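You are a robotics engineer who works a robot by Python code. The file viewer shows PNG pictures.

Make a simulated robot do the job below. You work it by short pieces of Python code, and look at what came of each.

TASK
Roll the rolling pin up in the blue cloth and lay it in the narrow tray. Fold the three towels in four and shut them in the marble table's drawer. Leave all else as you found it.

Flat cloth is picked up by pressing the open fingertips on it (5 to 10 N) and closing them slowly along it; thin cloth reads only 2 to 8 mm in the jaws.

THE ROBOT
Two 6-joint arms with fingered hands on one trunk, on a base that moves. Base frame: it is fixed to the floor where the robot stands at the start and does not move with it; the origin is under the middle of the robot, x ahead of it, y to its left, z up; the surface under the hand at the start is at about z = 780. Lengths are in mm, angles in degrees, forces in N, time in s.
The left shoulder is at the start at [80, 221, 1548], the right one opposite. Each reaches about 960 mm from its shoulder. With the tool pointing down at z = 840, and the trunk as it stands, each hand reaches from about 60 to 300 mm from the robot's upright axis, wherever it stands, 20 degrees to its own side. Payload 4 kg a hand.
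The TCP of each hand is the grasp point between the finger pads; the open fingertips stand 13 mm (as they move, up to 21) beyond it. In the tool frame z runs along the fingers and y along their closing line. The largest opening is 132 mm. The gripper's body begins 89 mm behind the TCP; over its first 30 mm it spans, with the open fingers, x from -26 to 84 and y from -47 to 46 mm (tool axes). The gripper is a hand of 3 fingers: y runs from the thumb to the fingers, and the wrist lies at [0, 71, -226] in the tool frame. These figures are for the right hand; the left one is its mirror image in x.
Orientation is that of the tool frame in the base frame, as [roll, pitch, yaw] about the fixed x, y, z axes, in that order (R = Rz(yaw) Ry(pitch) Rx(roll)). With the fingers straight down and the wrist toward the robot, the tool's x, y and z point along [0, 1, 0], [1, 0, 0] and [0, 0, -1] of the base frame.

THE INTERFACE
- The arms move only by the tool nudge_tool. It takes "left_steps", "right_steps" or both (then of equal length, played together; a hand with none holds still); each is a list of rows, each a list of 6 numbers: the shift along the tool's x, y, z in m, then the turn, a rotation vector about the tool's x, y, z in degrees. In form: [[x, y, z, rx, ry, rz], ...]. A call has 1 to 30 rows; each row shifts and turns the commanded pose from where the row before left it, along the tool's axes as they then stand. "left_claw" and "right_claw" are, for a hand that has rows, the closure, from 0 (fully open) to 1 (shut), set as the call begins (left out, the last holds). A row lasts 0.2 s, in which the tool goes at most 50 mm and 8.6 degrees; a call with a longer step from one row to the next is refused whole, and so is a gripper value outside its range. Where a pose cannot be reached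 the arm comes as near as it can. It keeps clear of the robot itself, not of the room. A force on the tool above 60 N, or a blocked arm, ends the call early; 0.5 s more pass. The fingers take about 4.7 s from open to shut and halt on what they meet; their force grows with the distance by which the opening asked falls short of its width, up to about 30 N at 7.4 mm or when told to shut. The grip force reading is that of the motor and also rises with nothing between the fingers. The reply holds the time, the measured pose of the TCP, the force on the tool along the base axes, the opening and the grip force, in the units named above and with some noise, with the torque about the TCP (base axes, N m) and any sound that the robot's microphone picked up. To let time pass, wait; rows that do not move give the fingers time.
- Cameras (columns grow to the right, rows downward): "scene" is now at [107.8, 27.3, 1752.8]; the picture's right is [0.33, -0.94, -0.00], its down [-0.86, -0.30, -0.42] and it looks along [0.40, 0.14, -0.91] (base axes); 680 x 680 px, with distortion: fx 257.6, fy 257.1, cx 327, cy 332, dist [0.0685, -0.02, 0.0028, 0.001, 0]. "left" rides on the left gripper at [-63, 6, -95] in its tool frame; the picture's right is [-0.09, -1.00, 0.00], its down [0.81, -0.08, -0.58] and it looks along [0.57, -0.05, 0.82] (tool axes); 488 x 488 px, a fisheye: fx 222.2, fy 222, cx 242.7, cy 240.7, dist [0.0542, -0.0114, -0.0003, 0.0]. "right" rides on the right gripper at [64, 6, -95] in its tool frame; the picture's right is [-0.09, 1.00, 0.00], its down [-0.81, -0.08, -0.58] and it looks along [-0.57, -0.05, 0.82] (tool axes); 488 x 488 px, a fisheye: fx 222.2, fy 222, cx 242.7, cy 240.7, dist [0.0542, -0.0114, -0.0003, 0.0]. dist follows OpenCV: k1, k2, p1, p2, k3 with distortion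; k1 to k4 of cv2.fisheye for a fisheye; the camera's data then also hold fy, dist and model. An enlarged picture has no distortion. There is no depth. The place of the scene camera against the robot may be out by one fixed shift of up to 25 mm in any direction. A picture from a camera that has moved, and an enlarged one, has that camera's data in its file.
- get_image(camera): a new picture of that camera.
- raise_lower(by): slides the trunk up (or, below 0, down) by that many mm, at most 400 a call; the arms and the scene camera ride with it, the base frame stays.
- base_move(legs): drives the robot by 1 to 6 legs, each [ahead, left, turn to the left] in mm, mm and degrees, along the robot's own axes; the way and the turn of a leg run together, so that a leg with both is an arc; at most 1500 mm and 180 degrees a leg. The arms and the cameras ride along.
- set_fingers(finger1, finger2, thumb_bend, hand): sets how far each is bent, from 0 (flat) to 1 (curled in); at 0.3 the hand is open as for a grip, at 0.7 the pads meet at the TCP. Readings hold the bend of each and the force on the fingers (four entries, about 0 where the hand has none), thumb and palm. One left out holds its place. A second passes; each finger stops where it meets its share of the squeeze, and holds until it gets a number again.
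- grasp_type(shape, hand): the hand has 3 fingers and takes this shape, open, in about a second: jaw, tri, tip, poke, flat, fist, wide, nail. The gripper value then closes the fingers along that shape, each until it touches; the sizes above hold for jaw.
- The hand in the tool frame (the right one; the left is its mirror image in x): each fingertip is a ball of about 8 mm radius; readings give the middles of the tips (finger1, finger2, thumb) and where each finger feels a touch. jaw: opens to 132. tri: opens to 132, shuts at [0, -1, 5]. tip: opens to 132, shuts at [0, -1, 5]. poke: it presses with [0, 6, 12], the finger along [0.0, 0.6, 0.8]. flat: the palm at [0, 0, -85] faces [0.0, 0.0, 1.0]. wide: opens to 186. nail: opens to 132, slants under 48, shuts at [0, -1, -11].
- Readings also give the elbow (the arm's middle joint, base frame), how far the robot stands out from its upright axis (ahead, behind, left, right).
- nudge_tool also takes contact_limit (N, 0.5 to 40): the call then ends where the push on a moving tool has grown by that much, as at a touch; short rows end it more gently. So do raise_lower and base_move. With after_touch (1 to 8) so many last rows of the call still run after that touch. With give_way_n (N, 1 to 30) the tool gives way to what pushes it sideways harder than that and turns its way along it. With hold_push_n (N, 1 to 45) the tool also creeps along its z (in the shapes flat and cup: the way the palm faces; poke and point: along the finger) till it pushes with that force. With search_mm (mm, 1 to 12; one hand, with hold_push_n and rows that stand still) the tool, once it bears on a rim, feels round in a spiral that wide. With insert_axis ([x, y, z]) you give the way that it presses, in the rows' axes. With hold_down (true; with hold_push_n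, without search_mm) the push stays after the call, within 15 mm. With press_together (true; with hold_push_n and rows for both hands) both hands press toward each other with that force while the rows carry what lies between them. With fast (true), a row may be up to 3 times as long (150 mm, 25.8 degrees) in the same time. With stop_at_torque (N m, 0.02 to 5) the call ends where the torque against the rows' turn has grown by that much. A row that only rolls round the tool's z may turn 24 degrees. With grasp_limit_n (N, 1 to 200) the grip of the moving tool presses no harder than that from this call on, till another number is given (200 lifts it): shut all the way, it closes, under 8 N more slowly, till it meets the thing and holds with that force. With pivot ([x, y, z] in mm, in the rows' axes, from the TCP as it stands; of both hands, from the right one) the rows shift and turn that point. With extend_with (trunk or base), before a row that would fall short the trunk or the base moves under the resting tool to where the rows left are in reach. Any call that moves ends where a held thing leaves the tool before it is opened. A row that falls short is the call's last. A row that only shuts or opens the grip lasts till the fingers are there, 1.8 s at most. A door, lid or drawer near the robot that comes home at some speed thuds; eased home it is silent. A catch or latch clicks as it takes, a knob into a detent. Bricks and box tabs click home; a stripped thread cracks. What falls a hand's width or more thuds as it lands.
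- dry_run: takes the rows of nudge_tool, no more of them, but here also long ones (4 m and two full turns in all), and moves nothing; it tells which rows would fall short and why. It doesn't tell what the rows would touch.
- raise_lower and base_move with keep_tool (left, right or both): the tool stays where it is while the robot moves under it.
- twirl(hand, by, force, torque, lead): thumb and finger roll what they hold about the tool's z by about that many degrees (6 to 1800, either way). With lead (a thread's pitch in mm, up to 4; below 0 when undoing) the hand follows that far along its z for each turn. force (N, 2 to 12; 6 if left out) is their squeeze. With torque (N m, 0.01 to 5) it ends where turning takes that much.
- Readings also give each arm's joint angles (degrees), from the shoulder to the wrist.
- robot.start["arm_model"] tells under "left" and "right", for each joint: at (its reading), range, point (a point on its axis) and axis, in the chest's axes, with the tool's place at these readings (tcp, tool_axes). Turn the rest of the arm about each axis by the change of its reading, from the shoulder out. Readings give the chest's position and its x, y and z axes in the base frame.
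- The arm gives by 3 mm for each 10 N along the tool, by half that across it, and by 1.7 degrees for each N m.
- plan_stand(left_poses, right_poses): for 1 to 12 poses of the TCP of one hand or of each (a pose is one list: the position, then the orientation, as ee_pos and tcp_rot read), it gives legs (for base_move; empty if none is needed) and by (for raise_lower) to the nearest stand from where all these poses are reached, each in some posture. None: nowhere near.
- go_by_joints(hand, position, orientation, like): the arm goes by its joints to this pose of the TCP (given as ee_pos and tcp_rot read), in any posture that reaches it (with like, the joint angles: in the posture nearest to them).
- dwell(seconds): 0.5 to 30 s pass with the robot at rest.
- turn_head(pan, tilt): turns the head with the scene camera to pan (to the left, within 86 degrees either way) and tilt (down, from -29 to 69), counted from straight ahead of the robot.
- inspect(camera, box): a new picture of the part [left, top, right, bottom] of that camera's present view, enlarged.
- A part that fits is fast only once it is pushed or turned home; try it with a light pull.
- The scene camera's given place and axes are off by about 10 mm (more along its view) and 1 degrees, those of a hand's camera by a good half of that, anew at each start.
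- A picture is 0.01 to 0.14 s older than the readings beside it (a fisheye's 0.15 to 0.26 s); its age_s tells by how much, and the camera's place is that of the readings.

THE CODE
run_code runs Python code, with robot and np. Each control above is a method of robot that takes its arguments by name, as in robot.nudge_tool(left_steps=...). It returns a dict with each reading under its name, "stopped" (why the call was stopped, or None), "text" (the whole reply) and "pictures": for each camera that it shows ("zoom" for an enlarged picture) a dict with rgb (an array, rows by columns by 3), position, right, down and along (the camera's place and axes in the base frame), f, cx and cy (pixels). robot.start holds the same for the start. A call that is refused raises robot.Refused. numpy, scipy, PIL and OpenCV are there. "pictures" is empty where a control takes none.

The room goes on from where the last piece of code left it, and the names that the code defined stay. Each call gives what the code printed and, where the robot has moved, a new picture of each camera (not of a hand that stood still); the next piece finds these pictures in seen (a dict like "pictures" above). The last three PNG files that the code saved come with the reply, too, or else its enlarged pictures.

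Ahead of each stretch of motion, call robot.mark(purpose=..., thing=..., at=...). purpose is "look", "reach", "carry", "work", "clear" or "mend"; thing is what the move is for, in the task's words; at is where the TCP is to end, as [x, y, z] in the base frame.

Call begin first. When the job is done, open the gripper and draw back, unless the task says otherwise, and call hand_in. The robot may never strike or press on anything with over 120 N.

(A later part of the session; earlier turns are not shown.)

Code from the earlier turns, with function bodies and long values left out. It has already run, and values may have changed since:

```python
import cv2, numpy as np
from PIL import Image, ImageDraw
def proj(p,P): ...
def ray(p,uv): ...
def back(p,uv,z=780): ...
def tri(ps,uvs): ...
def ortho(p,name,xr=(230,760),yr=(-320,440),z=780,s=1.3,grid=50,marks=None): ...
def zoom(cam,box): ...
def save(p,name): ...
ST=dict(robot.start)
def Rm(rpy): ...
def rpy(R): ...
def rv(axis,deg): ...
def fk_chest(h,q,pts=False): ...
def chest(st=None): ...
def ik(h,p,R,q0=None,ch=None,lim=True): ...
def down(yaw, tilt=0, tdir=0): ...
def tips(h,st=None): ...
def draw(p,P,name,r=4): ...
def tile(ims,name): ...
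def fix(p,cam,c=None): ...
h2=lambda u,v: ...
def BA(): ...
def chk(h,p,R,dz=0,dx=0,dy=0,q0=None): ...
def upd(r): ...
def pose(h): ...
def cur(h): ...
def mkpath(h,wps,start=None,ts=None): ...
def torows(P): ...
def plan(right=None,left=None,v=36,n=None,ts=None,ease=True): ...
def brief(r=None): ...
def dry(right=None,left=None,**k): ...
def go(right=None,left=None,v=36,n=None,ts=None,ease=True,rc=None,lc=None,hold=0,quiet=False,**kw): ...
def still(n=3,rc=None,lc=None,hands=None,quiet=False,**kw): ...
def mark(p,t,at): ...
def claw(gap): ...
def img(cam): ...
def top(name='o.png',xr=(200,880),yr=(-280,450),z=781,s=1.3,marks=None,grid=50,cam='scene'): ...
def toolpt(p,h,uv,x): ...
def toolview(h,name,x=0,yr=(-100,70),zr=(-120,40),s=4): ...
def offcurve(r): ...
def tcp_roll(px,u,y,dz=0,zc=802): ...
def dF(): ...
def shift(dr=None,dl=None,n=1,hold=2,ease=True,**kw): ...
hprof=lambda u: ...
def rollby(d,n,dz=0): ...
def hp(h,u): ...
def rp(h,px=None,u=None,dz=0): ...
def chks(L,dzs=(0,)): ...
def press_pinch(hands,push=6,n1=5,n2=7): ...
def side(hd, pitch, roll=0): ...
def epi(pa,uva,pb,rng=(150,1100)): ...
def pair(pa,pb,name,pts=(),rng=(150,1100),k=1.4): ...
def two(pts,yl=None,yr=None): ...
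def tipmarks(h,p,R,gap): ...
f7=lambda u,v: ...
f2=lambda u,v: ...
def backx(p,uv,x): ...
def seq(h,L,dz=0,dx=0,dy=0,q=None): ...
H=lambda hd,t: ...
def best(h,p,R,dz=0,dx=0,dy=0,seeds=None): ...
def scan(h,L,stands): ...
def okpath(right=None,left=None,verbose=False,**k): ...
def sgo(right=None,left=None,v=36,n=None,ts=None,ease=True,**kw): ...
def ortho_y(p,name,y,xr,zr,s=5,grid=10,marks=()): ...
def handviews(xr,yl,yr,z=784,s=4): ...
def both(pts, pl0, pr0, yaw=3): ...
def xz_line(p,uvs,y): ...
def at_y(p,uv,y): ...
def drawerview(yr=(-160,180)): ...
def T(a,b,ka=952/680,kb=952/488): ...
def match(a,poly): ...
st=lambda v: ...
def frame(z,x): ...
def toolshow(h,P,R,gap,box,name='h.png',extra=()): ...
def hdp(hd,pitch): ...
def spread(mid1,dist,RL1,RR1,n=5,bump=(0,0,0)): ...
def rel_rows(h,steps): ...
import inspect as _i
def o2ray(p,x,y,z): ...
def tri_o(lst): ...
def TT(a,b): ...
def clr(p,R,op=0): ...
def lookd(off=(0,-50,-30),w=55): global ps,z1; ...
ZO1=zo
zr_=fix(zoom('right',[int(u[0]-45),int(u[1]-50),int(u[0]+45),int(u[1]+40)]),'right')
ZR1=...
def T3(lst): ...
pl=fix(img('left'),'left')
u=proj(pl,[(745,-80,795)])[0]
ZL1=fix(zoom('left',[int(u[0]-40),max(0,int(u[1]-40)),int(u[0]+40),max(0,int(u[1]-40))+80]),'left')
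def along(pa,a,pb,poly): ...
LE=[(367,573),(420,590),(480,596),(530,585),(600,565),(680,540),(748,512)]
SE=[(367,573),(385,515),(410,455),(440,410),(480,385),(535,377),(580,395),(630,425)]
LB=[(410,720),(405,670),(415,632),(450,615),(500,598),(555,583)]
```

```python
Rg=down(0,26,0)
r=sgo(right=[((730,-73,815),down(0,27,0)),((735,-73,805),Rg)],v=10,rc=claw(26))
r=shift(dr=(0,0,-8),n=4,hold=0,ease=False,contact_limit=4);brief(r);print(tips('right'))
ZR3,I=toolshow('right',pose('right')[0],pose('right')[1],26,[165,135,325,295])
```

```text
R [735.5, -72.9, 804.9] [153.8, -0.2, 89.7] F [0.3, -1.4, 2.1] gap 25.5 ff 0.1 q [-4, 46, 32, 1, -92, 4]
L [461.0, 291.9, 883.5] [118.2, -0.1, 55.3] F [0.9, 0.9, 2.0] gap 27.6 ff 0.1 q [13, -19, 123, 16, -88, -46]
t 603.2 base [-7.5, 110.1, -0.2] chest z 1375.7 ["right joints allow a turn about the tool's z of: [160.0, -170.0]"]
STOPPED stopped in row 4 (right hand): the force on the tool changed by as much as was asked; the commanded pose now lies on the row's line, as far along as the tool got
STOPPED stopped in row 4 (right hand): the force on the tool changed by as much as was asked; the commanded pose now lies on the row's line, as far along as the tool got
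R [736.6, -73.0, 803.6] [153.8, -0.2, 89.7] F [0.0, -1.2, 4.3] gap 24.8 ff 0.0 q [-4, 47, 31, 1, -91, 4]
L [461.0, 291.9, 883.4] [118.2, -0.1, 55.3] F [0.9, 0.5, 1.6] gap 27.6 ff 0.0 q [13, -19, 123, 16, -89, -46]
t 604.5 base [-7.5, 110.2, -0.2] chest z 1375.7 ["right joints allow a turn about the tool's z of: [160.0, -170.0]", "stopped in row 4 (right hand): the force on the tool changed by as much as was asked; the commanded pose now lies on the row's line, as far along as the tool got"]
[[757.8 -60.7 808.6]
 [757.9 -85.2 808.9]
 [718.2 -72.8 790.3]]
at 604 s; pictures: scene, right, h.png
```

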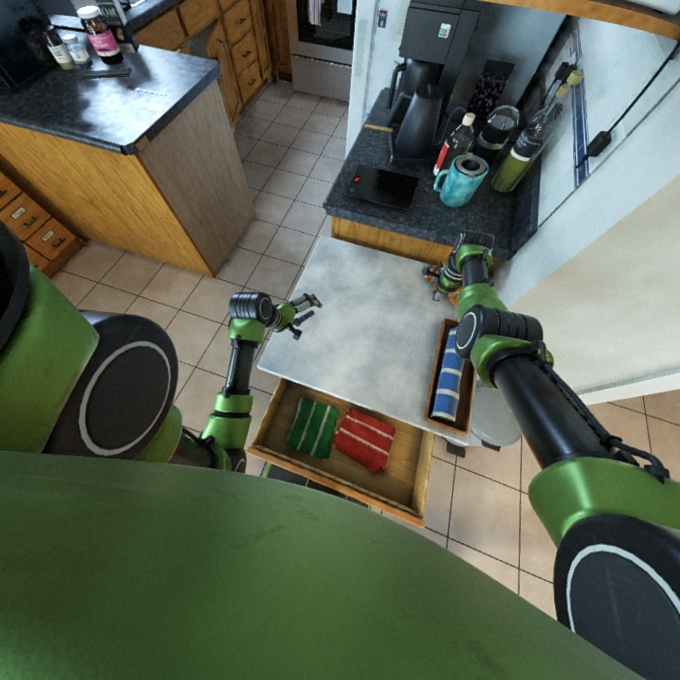

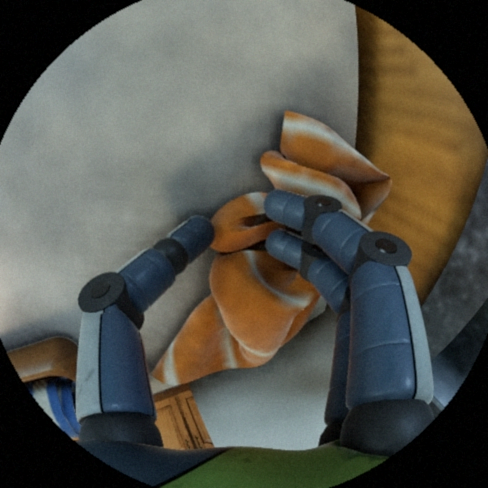

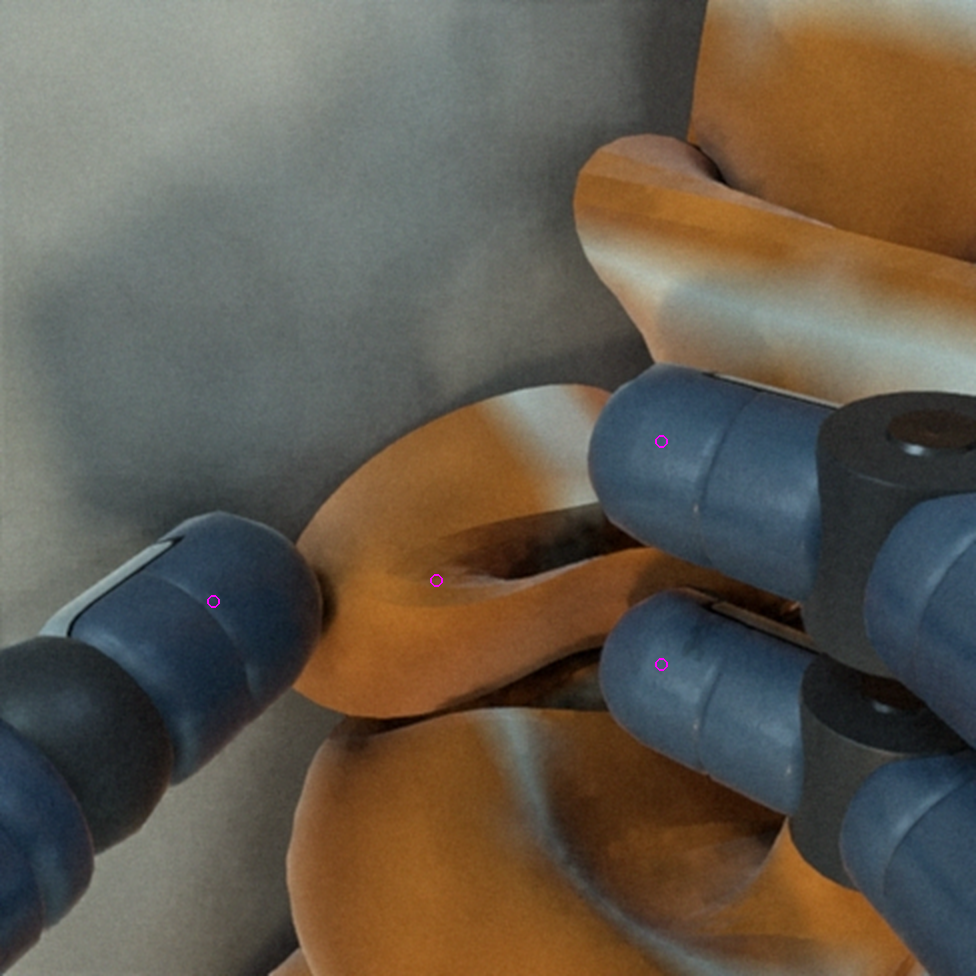

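```python
rows=rel_rows('right',[[0,0,0],[-.3,0,-1.0],[-.3,0,-1.3],[-.3,0,-1.3],[-.3,0,-1.3],[-.3,0,-1.0],[0,0,-.6],[0,0,0],[0,0,0],[0,0,0]])
r=upd(robot.nudge_tool(right_steps=rows,right_claw=1.0,grasp_limit_n=12));brief(r);print(tips('right'),ST['right_fingertips'])
zz=zoom('right',[165,135,325,295]);Image.fromarray(zz['rgb']).resize((950,950),Image.LANCZOS).save('h.png')
```

```text
R [734.6, -73.6, 796.8] [153.7, -0.2, 89.7] F [0.0, -1.5, 4.1] gap 0.0 ff 12.3 q [-4, 47, 29, 1, -90, 4]
L [460.9, 291.9, 883.5] [118.2, -0.1, 55.3] F [0.9, 0.4, 1.7] gap 27.6 ff 0.0 q [13, -19, 123, 16, -88, -46]
t 608.2 base [-7.5, 110.1, -0.2] chest z 1375.7 ["right joints allow a turn about the tool's z of: [160.0, -170.0]"]
[[738.7 -61.1 793.2]
 [741.7 -85.8 792.4]
 [733.  -73.8 791.5]] [[12.5, 2.0, 5.1], [-12.2, 4.5, 7.1], [-0.2, -3.8, 4.0]]
at 609 s; pictures: scene, right, h.png
```

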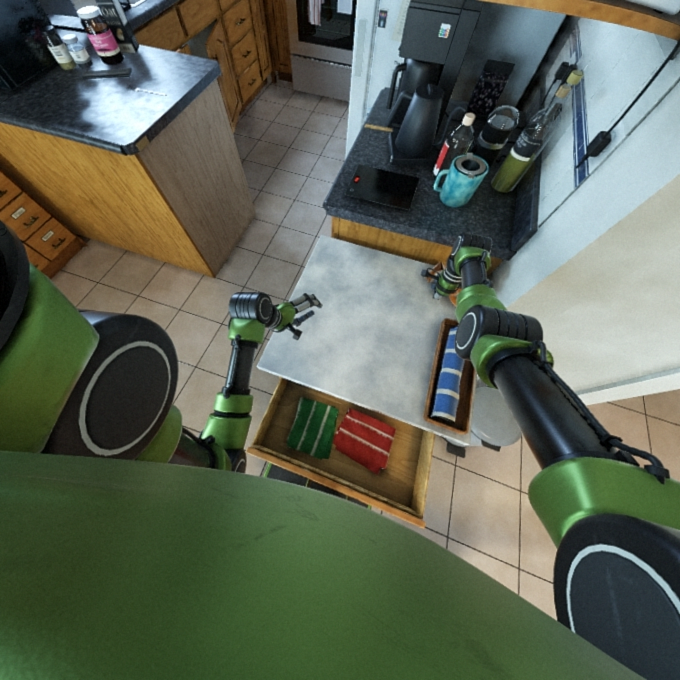

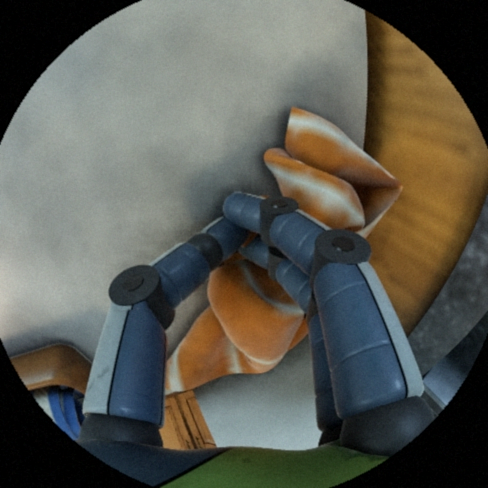

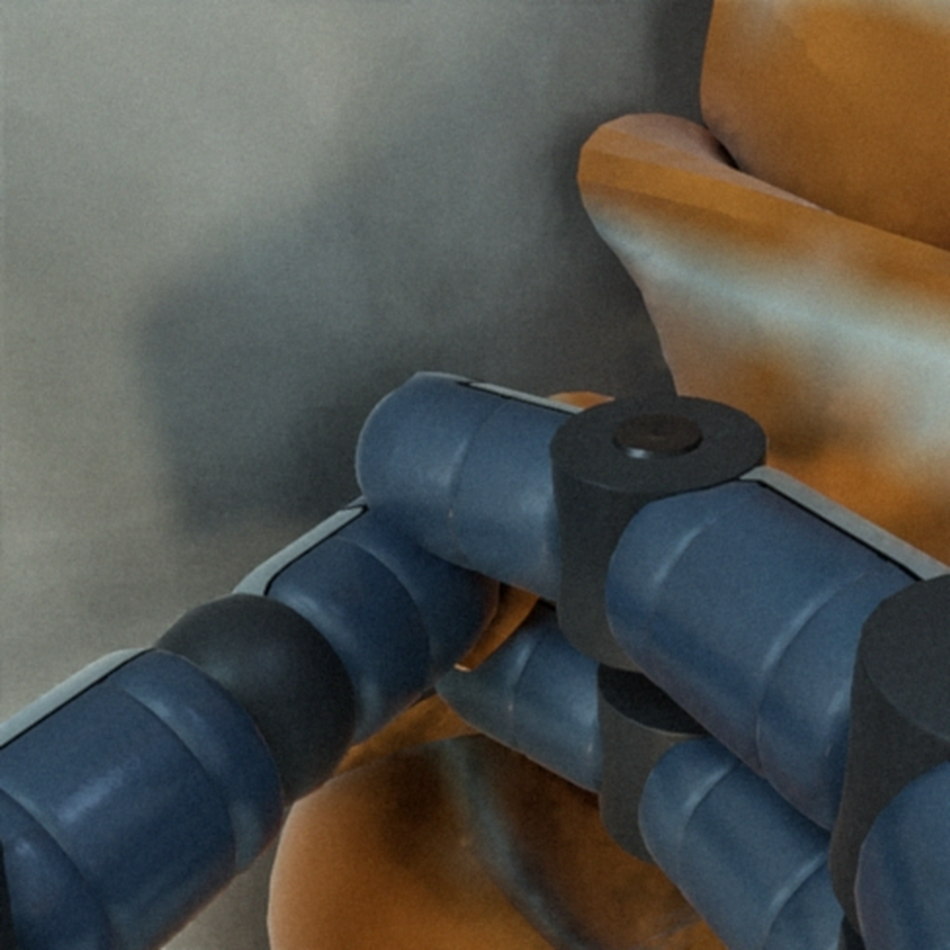

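```python
mark('carry','orange towel',[700,-45,860])
r=sgo(right=[((728,-68,820),down(0,30,0)),((705,-50,858),down(0,38,0))],v=12)
print(ST['right_fingertips'])
zz=zoom('right',[135,115,375,355]);Image.fromarray(zz['rgb']).resize((950,950),Image.LANCZOS).save('h.png')
pl=fix(img('left'),'left');u=proj(pl,[(725,-65,825)])[0];print(u)
ZL1=fix(zoom('left',[int(u[0]-40),max(0,int(u[1]-40)),int(u[0]+40),max(0,int(u[1]-40))+80]),'left');Image.fromarray(ZL1['rgb']).resize((950,950),Image.LANCZOS).save('z.png')
```

```text
R [704.2, -49.3, 857.2] [142.3, -0.1, 90.0] F [1.0, -1.5, 2.1] gap 0.0 ff 12.0 q [-7, 28, 72, 0, -102, 7]
L [460.9, 291.9, 883.5] [118.2, -0.1, 55.3] F [0.8, 0.6, 1.7] gap 27.6 ff 0.2 q [13, -19, 123, 16, -89, -46]
t 610.7 base [-7.5, 110.1, -0.2] chest z 1375.7 ["right joints allow a turn about the tool's z of: [160.0, -170.0]"]
[[12.5, 2.0, 5.1], [-12.2, 4.5, 7.1], [-0.2, -3.8, 4.0]]
[175.7  59.9]
at 611 s; pictures: scene, right, h.png, z.png
```

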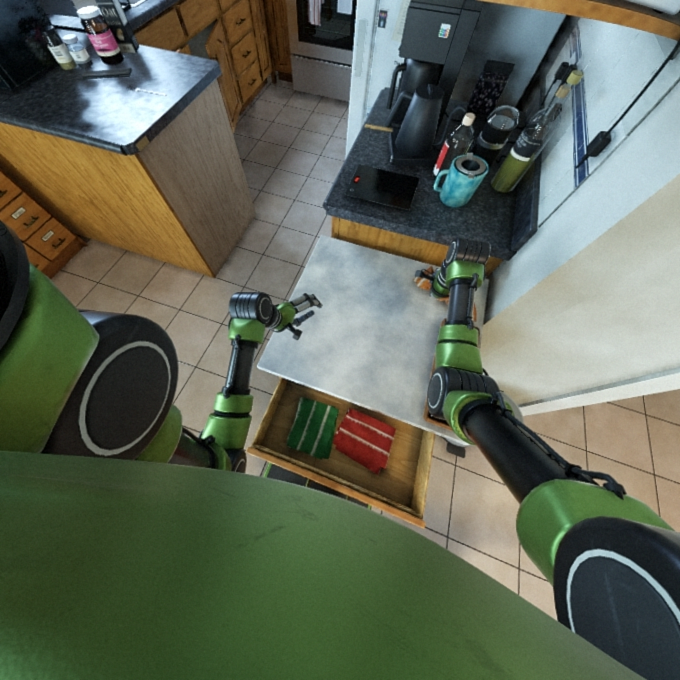

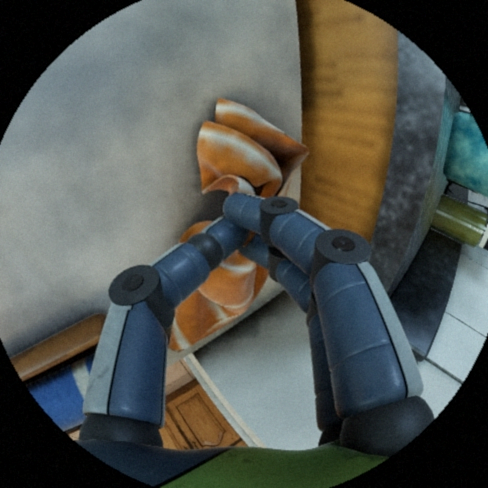

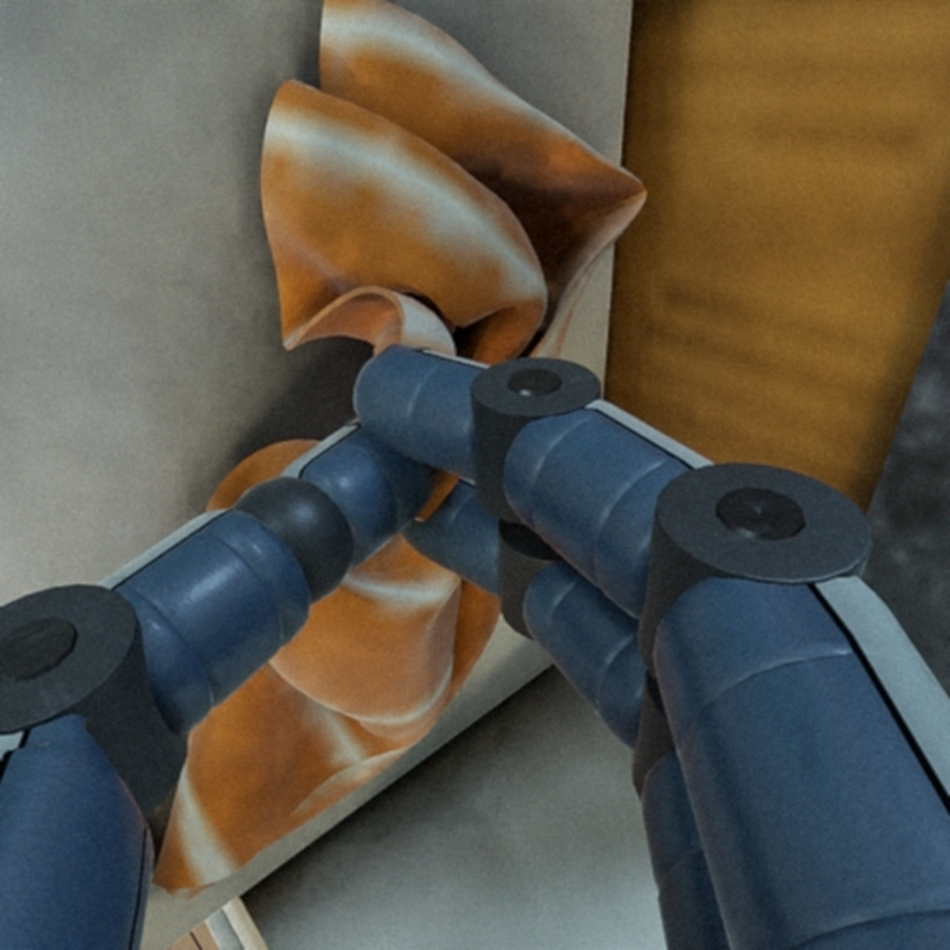

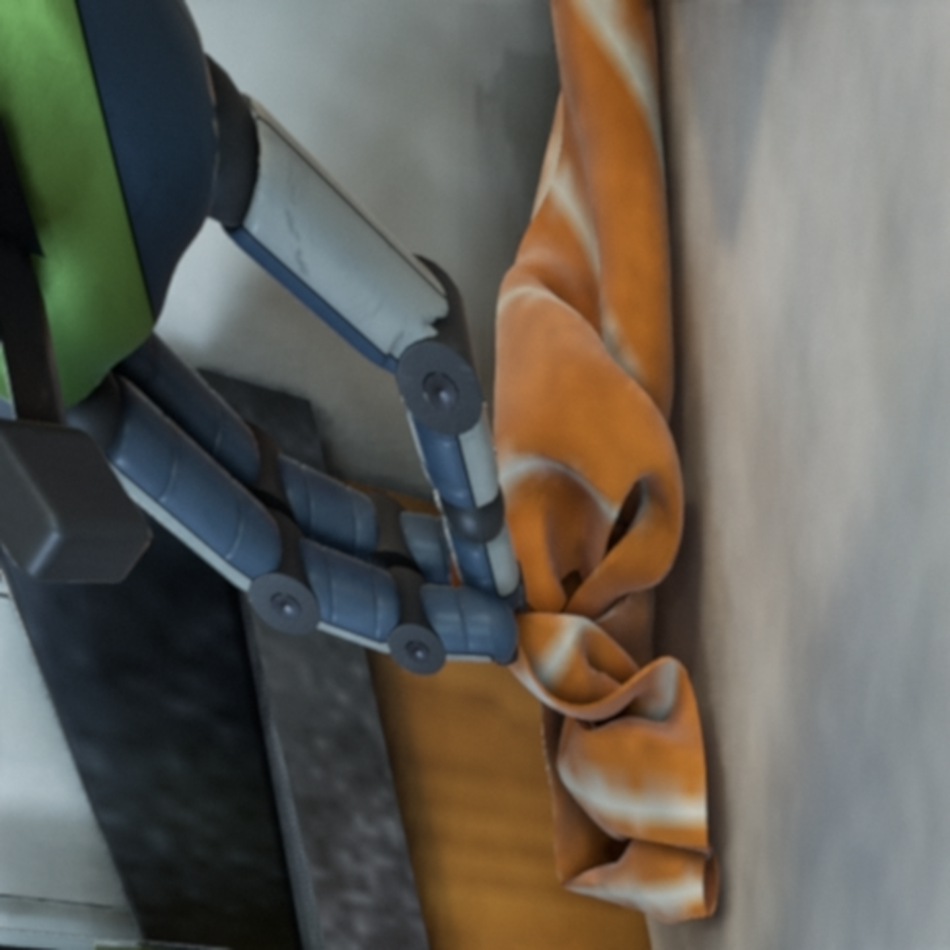

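```python
mark('carry','orange towel',[590,20,1198])
r=sgo(right=[((660,-10,925),down(0,58,0)),((595,20,988),down(0,78,0))],v=18)
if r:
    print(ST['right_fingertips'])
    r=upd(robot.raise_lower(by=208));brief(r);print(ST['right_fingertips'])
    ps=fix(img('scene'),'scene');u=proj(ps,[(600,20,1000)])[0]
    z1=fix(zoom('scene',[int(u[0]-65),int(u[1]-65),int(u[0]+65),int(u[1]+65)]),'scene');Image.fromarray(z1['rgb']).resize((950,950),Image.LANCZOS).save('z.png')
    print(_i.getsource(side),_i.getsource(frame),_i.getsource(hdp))
```

```text
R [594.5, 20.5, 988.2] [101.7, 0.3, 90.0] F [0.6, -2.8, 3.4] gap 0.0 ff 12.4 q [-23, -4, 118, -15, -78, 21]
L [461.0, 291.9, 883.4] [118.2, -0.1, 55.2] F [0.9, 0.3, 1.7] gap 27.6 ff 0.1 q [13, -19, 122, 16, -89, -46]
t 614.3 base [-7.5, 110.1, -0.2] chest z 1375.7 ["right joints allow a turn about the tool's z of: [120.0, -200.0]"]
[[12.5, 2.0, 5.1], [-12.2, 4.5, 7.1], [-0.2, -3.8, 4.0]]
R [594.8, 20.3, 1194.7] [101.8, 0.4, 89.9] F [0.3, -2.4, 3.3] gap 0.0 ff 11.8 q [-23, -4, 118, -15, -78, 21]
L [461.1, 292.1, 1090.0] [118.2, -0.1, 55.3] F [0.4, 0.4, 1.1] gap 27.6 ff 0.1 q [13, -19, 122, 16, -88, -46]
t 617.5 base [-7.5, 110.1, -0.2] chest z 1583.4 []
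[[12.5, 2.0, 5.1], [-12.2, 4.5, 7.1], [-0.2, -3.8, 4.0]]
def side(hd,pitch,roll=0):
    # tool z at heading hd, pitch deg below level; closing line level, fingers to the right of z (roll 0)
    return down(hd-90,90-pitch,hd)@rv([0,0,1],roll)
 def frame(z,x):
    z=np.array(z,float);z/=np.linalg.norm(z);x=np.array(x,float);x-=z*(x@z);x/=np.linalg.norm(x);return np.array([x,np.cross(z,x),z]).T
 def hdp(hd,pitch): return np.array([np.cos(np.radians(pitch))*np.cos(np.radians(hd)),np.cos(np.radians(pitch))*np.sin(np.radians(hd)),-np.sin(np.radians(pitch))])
at 618 s; pictures: scene, right, left, z.png
```

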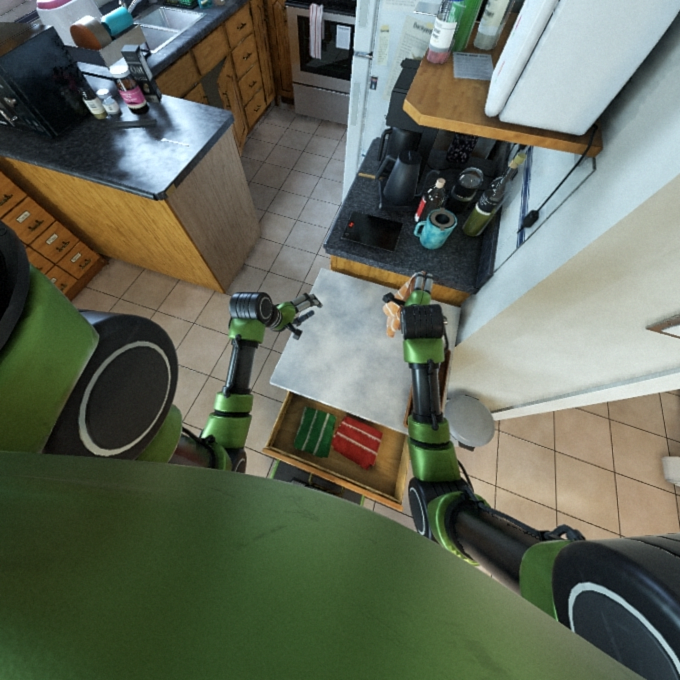

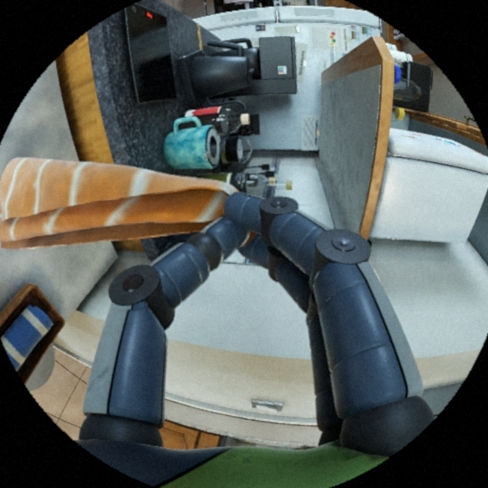

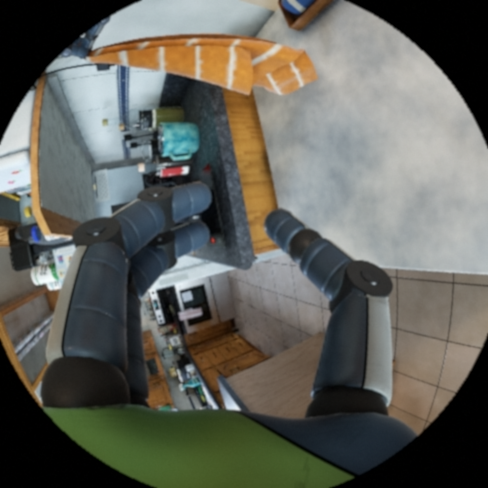

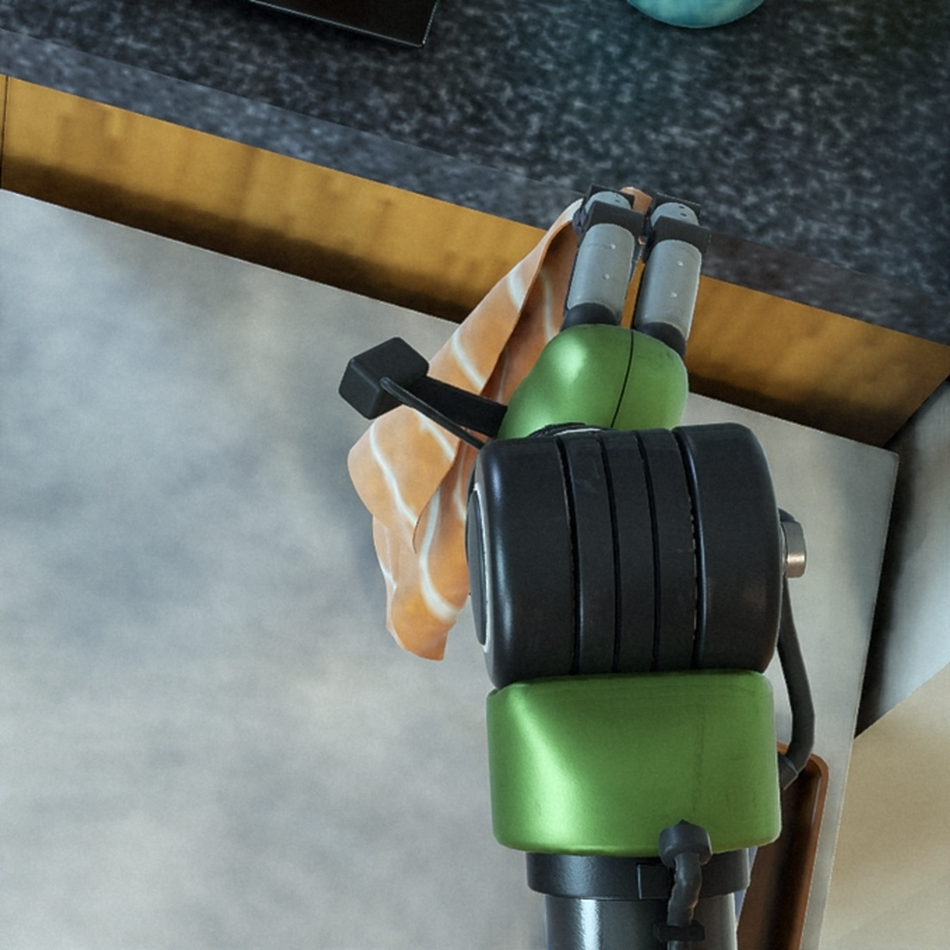

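```python
ZLa=fix(zoom('left',[170,0,340,170]),'left');Image.fromarray(ZLa['rgb']).resize((950,950),Image.LANCZOS).save('z.png')
ZRa=fix(zoom('right',[0,120,170,290]),'right');Image.fromarray(ZRa['rgb']).resize((950,950),Image.LANCZOS).save('h.png')
ZSa=z1
print(ZLa['position'],ZRa['position'])
```

```text
[ 357.1  292.8 1139.3] [ 506.9   79.7 1222.2]
at 622 s; pictures: z.png, h.png
```

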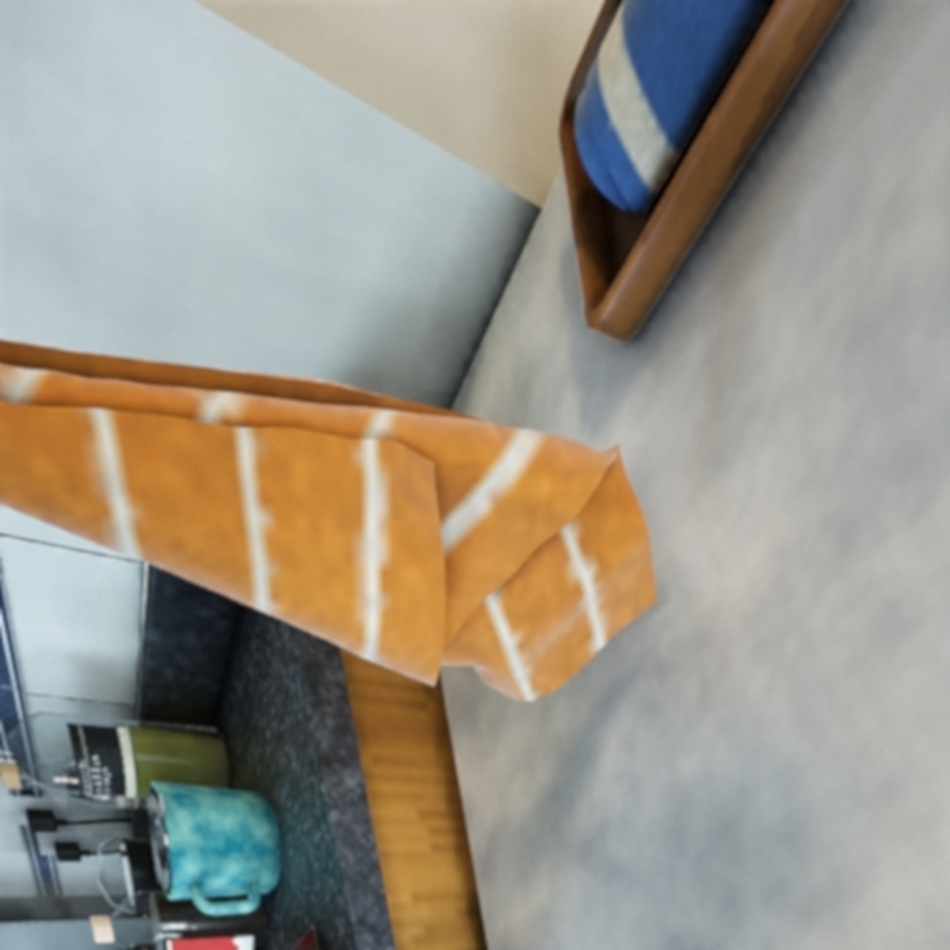

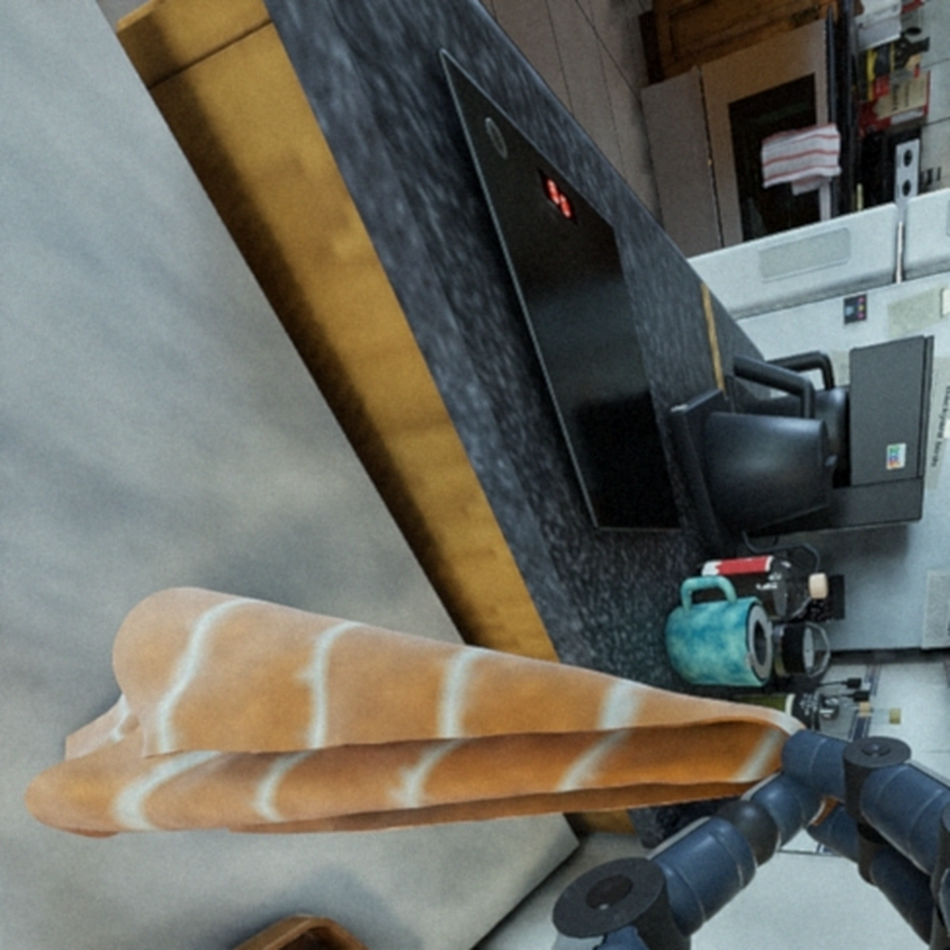

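```python
print('B',T3([(ZLa,(435,463)),(ZRa,(143,756)),(ZSa,(415,552))]))
print('stripe5 at edge',T3([(ZLa,(370,438)),(ZRa,(162,751)),(ZSa,(418,520))]))
print('stripe4 at edge',T3([(ZLa,(244,427)),(ZRa,(316,748)),(ZSa,(447,455))]))
print('stripe3 at edge',T3([(ZLa,(100,409)),(ZRa,(450,738))]))
LEr=[(143,756),(140,720),(122,690),(113,660),(120,625),(145,595),(180,587)]
for a in [(438,500),(442,550),(444,600),(442,650),(436,684)]: print('long',a,along(ZLa,a,ZRa,LEr))
print('2nd fold bottom',T3([(ZLa,(618,448)),(ZRa,(27,800))]))
for a in [(380,412),(222,393)]: print('2nd fold',along(ZLa,a,ZRa,[(200,760),(150,780),(122,805),(130,830),(270,820),(265,790),(285,760)]))
```

```text
B (array([574.4,  38.2, 963.4]), [1.5, 2.5, 1.1])
stripe5 at edge (array([569.8,  43.7, 997.2]), [2.4, 1.7, 1.1])
stripe4 at edge (array([ 580.1,   42. , 1043. ]), [2.0, 1.5, 1.7])
stripe3 at edge (array([ 587.1,   41.6, 1090.6]), [0.8, 0.8])
long (438, 500) (0.2, array([580.4,  44. , 959.5]), array([142., 741.]))
long (442, 550) (0.2, array([587.3,  58.1, 956.7]), array([125., 694.]))
long (444, 600) (0.2, array([595.9,  71.7, 953.6]), array([116., 648.]))
long (442, 650) (0.4, array([609.8,  83. , 949.2]), array([136., 606.]))
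long (436, 684) (0.2, array([624.8,  87.8, 945. ]), array([178., 588.]))
2nd fold bottom (array([565.2,  19.1, 867.9]), [4.6, 4.6])
2nd fold (0.0, array([563.3,  36.9, 993.2]), array([144., 785.]))
2nd fold (0.2, array([ 569.3,   42.3, 1052.1]), array([282., 764.]))
at 622 s; pictures: none, as the robot has not moved
```

```python
print(pose('right'))
L={'%d/%d'%(hd,y):((595,y,1195),H(hd,78)) for hd in(-25,-40,-55,-70) for y in (20,-20)}
scan('right',L,[(0,0,0)])
L={'%d/%d/%d'%(hd,p,y):((585,y,985),frame(hdp(hd,p),(0,0,-1))) for hd in(-30,-10,10,25) for p in (10,25) for y in (45,)}
scan('left',L,[(0,0,0)])
L={'%d/%d/%d'%(hd,p,y):((585,y,885),frame(hdp(hd,p),(0,0,-1))) for hd in(-50,-30,-10) for p in (10,25) for y in (0,)}
scan('left',L,[(0,0,0)])
```

```text
(array([ 594.8,   20.3, 1194.7]), array([[ 0. ,  0.2,  1. ],
       [ 1. ,  0. , -0. ],
       [-0. ,  1. , -0.2]]))
stand dz,dx,dy (0, 0, 0)
   -25/20 [-33.   5. 107. -32. -90.  52.] 0
   -25/-20 [-28.   2. 111. -30. -88.  47.] 0
   -40/20 [-36.  13.  98. -37. -98.  66.] 0
   -40/-20 [-32.   9. 102. -36. -96.  63.] 0
   -55/20 [ -37.   21.   86.  -39. -104.   81.] 0
   -55/-20 [ -33.   17.   91.  -39. -103.   77.] 0
   -70/20 [ -36.   29.   73.  -39. -109.   95.] 0
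   -70/-20 [ -32.   26.   79.  -39. -109.   91.] 0
stand dz,dx,dy (0, 0, 0)
   -30/10/45 [-17.   8.  54. 101. -54. -23.] 0
   -30/25/45 [-18.   6.  68.  79. -52.  10.] 0
   -10/10/45 [-30.   4.  59. 131. -28. -40.] 0
   -10/25/45 [-29.   2.  72.  79. -23.  20.] 0
   10/10/45 [-42.   9.  53.  30.  23.  71.] 0
   10/25/45 [-40.   5.  68. 111.   7.  -2.] 0
   25/10/45 [-48.  18.  39.  58.  39.  50.] 0
   25/25/45 [-46.  12.  60.  95.  26.  20.] 0
stand dz,dx,dy (0, 0, 0)
   -50/10/0 [-16.  28.  12.  96. -68. -41.] 60
   -50/25/0 [-17.  31.  12.  86. -64. -26.] 30
   -30/10/0 [-24.  25.  12. 122. -55. -50.] 38
   -30/25/0 [-24.  28.  12. 110. -49. -33.] 6
   -10/10/0 [-35.  25.  12. 158. -44. -69.] 34
   -10/25/0 [-34.  26.  15. 147. -33. -51.] 0
at 622 s; pictures: none, as the robot has not moved
```

```python
mark('reach','orange towel second corner',[465,70,965])
RLv=frame(hdp(-20,25),(0,0,-1))
r=sgo(left=[((465,70,965),RLv)],lc=claw(30),hold=2)
if r:
    pl=fix(img('left'),'left');u=proj(pl,[(590,20,930)])[0];print(u,pl['position'])
    ZLb=fix(zoom('left',[int(u[0]-110),max(0,int(u[1]-120)),int(u[0]+110),max(0,int(u[1]-120))+220]),'left');Image.fromarray(ZLb['rgb']).resize((950,950),Image.LANCZOS).save('z.png')
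```

```text
R [595.0, 19.9, 1195.8] [101.7, 0.3, 90.0] F [-0.3, -2.3, 3.3] gap 0.0 ff 11.9 q [-23, -4, 118, -15, -78, 21]
L [465.1, 70.0, 966.1] [179.3, 64.9, 159.5] F [1.5, 0.5, 2.7] gap 29.4 ff 0.1 q [-29, -14, 85, 84, -32, 11]
t 625.7 base [-7.5, 110.1, -0.2] chest z 1583.3 ["left joints allow a turn about the tool's z of: [280.0, -50.0]"]
[247.1 136.7] [ 405.7   93.7 1061.9]
at 626 s; pictures: scene, left, z.png
```

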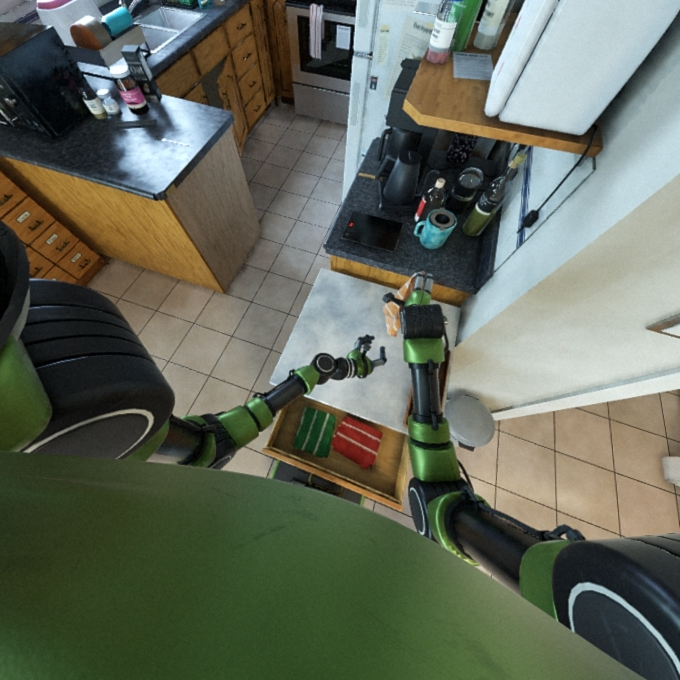

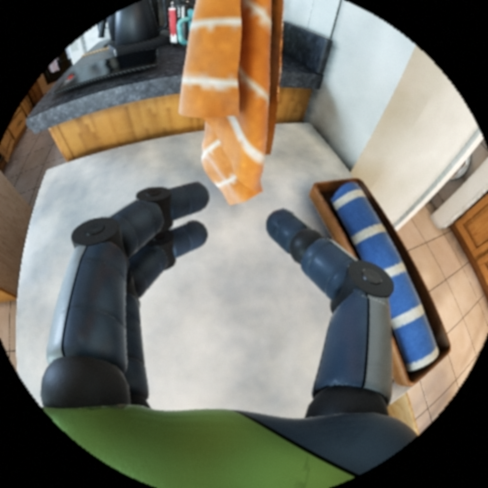

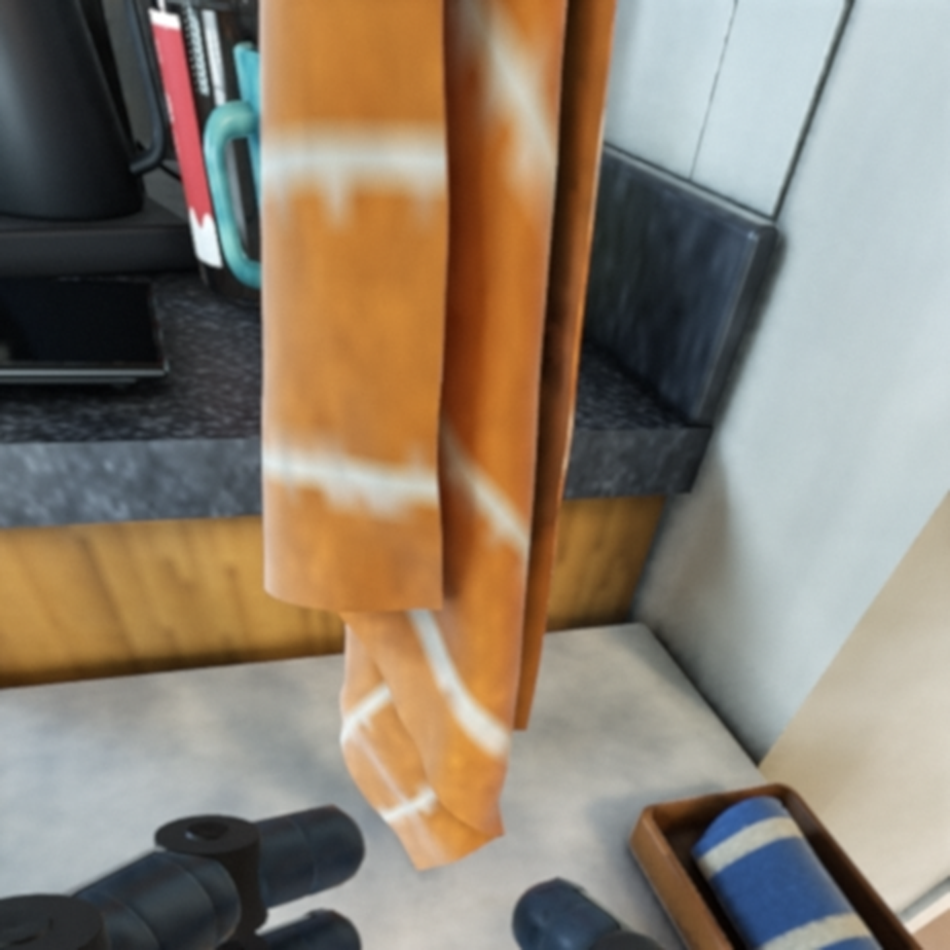

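```python
print('B',T3([(ZLa,(435,463)),(ZLb,(442,609)),(ZRa,(143,756))]))
print('s5',T3([(ZLa,(370,438)),(ZLb,(438,492)),(ZRa,(162,751))]))
print('s4',T3([(ZLa,(244,427)),(ZLb,(446,165)),(ZRa,(316,748))]))
print('C',along(ZLb,(527,729),ZRa,[(60,828),(80,835),(110,837),(140,833),(230,832),(330,830)]))
print('C edge',[along(ZLb,a,ZRa,[(60,828),(80,835),(110,837),(140,833),(230,832),(330,830),(500,815),(720,792)]) for a in [(548,600),(575,420),(600,170)]])
print('nose stripe A',T3([(ZLb,(505,745)),(ZLa,(530,432)),(ZRa,(135,825))]))
print('nose stripe B',T3([(ZLb,(525,545)),(ZLa,(382,412)),(ZRa,(268,815))]))
print('bottom',T3([(ZLb,(420,869)),(ZLa,(655,600)),(ZRa,(66,748))]))
print('bottom2',T3([(ZLb,(503,834)),(ZLa,(618,448))]))
S2=[(415,612),(440,670),(470,715),(505,745)]
for a in [(445,545),(470,505),(500,470)]: print('sheet2 stripe',along(ZLa,a,ZLb,S2))
zz=fix(zoom('right',[0,180,90,270]),'right');Image.fromarray(zz['rgb']).resize((950,950),Image.LANCZOS).save('h.png');ZRb=zz
```

```text
B (array([574.7,  37.5, 963.8]), [1.4, 2.0, 2.9])
s5 (array([569.6,  42.2, 996. ]), [1.3, 1.9, 3.0])
s4 (array([ 580.9,   39.6, 1042.1]), [0.9, 1.2, 1.9])
C (0.0, array([598.6, -16.5, 894.2]), array([251., 832.]))
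C edge [(0.2, array([607.3, -17.8, 945. ]), array([342., 829.])), (0.2, array([631.9, -26.5, 988.9]), array([464., 818.])), (0.2, array([ 633. ,  -19.9, 1037.8]), array([531., 812.]))]
nose stripe A (array([573.5,   7.5, 908.3]), [2.2, 1.5, 1.0])
nose stripe B (array([583. ,   9.6, 976.6]), [1.9, 1.6, 1.1])
bottom (array([609.2,  27.8, 791.2]), [2.8, 3.4, 3.4])
bottom2 (array([579.7,  -6.6, 846.1]), [1.7, 1.7])
sheet2 stripe (0.2, array([612.8,  29. , 933.9]), array([424., 633.]))
sheet2 stripe (0.2, array([592.4,  28.6, 932. ]), array([440., 670.]))
sheet2 stripe (0.0, array([582.7,  19.6, 920.1]), array([468., 712.]))
at 626 s; pictures: h.png
```

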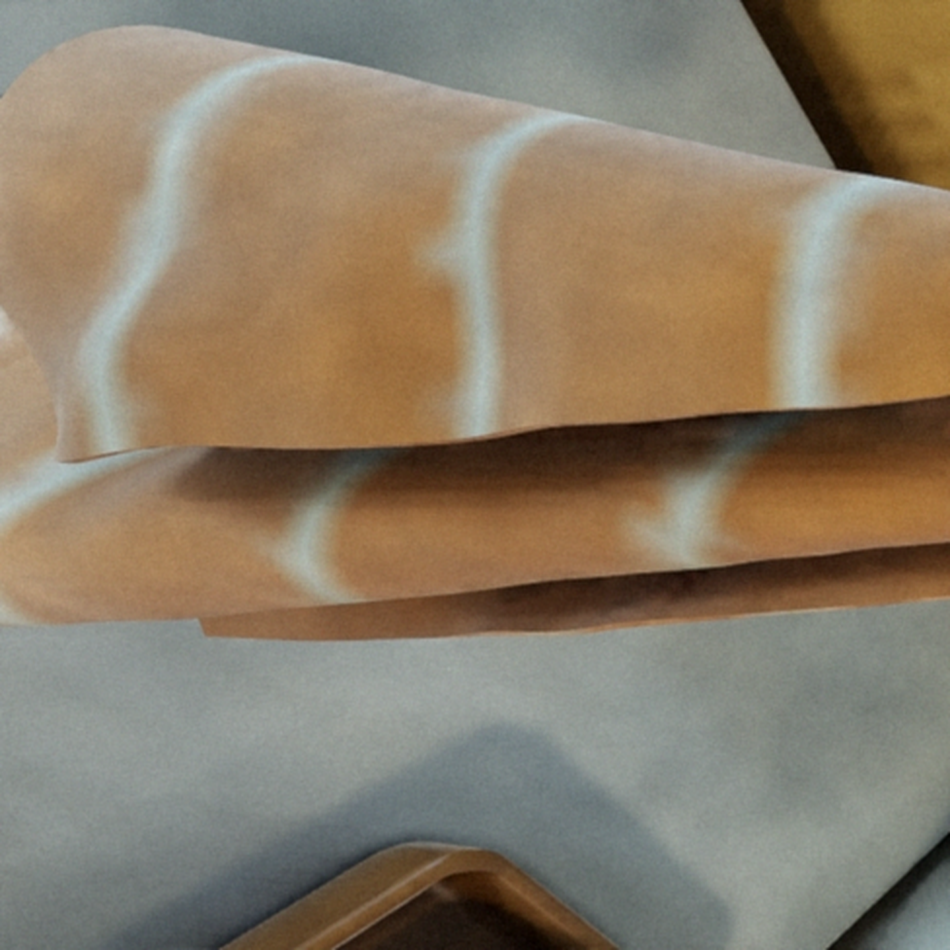

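```python
print('C',T3([(ZLb,(527,729)),(ZRb,(205,636))]))
print('B',T3([(ZLb,(442,609)),(ZRb,(60,461)),(ZLa,(435,463))]))
mark('carry','orange towel',[600,15,1200])
r=sgo(right=[((600,15,1200),H(-60,78))],n=16,hold=5)
if r:
    print(ST['right_elbow'],ST['right_fingertips'])
    pl=fix(img('left'),'left');u=proj(pl,[(600,30,960)])[0];print(u,pl['position'])
    ZLc=fix(zoom('left',[int(u[0]-90),max(0,int(u[1]-90)),int(u[0]+90),max(0,int(u[1]-90))+180]),'left');Image.fromarray(ZLc['rgb']).resize((950,950),Image.LANCZOS).save('z.png')
    pr=fix(img('right'),'right');u=proj(pr,[(600,30,975)])[0];print(u,pr['position'])
    x0=max(0,int(u[0]-55));ZRc=fix(zoom('right',[x0,int(u[1]-55),x0+110,int(u[1]+55)]),'right');Image.fromarray(ZRc['rgb']).resize((950,950),Image.LANCZOS).save('h.png')
```

```text
C (array([586.5,  -8.2, 905. ]), [1.3, 1.3])
B (array([576.3,  35.5, 962.6]), [0.8, 1.5, 1.4])
R [599.7, 16.5, 1200.0] [102.2, 0.0, 30.0] F [-1.9, -1.2, 3.4] gap 0.0 ff 12.0 q [-36, 23, 84, -40, -107, 84]
L [464.9, 70.5, 966.1] [179.3, 64.9, 159.5] F [1.4, 0.5, 2.5] gap 29.4 ff 0.1 q [-29, -14, 85, 84, -32, 11]
t 630.1 base [-7.5, 110.1, -0.2] chest z 1583.3 ["right joints allow a turn about the tool's z of: [90.0, -10.0]"]
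[221.0, -5.0, 1254.0] [[12.5, 2.0, 5.1], [-12.4, 5.9, 6.2], [-0.2, -3.8, 4.0]]
[237.5 106.8] [ 405.7   94.5 1061.8]
[ 13.6 226.7] [ 607.3  122.8 1227.3]
at 631 s; pictures: scene, right, z.png, h.png
```

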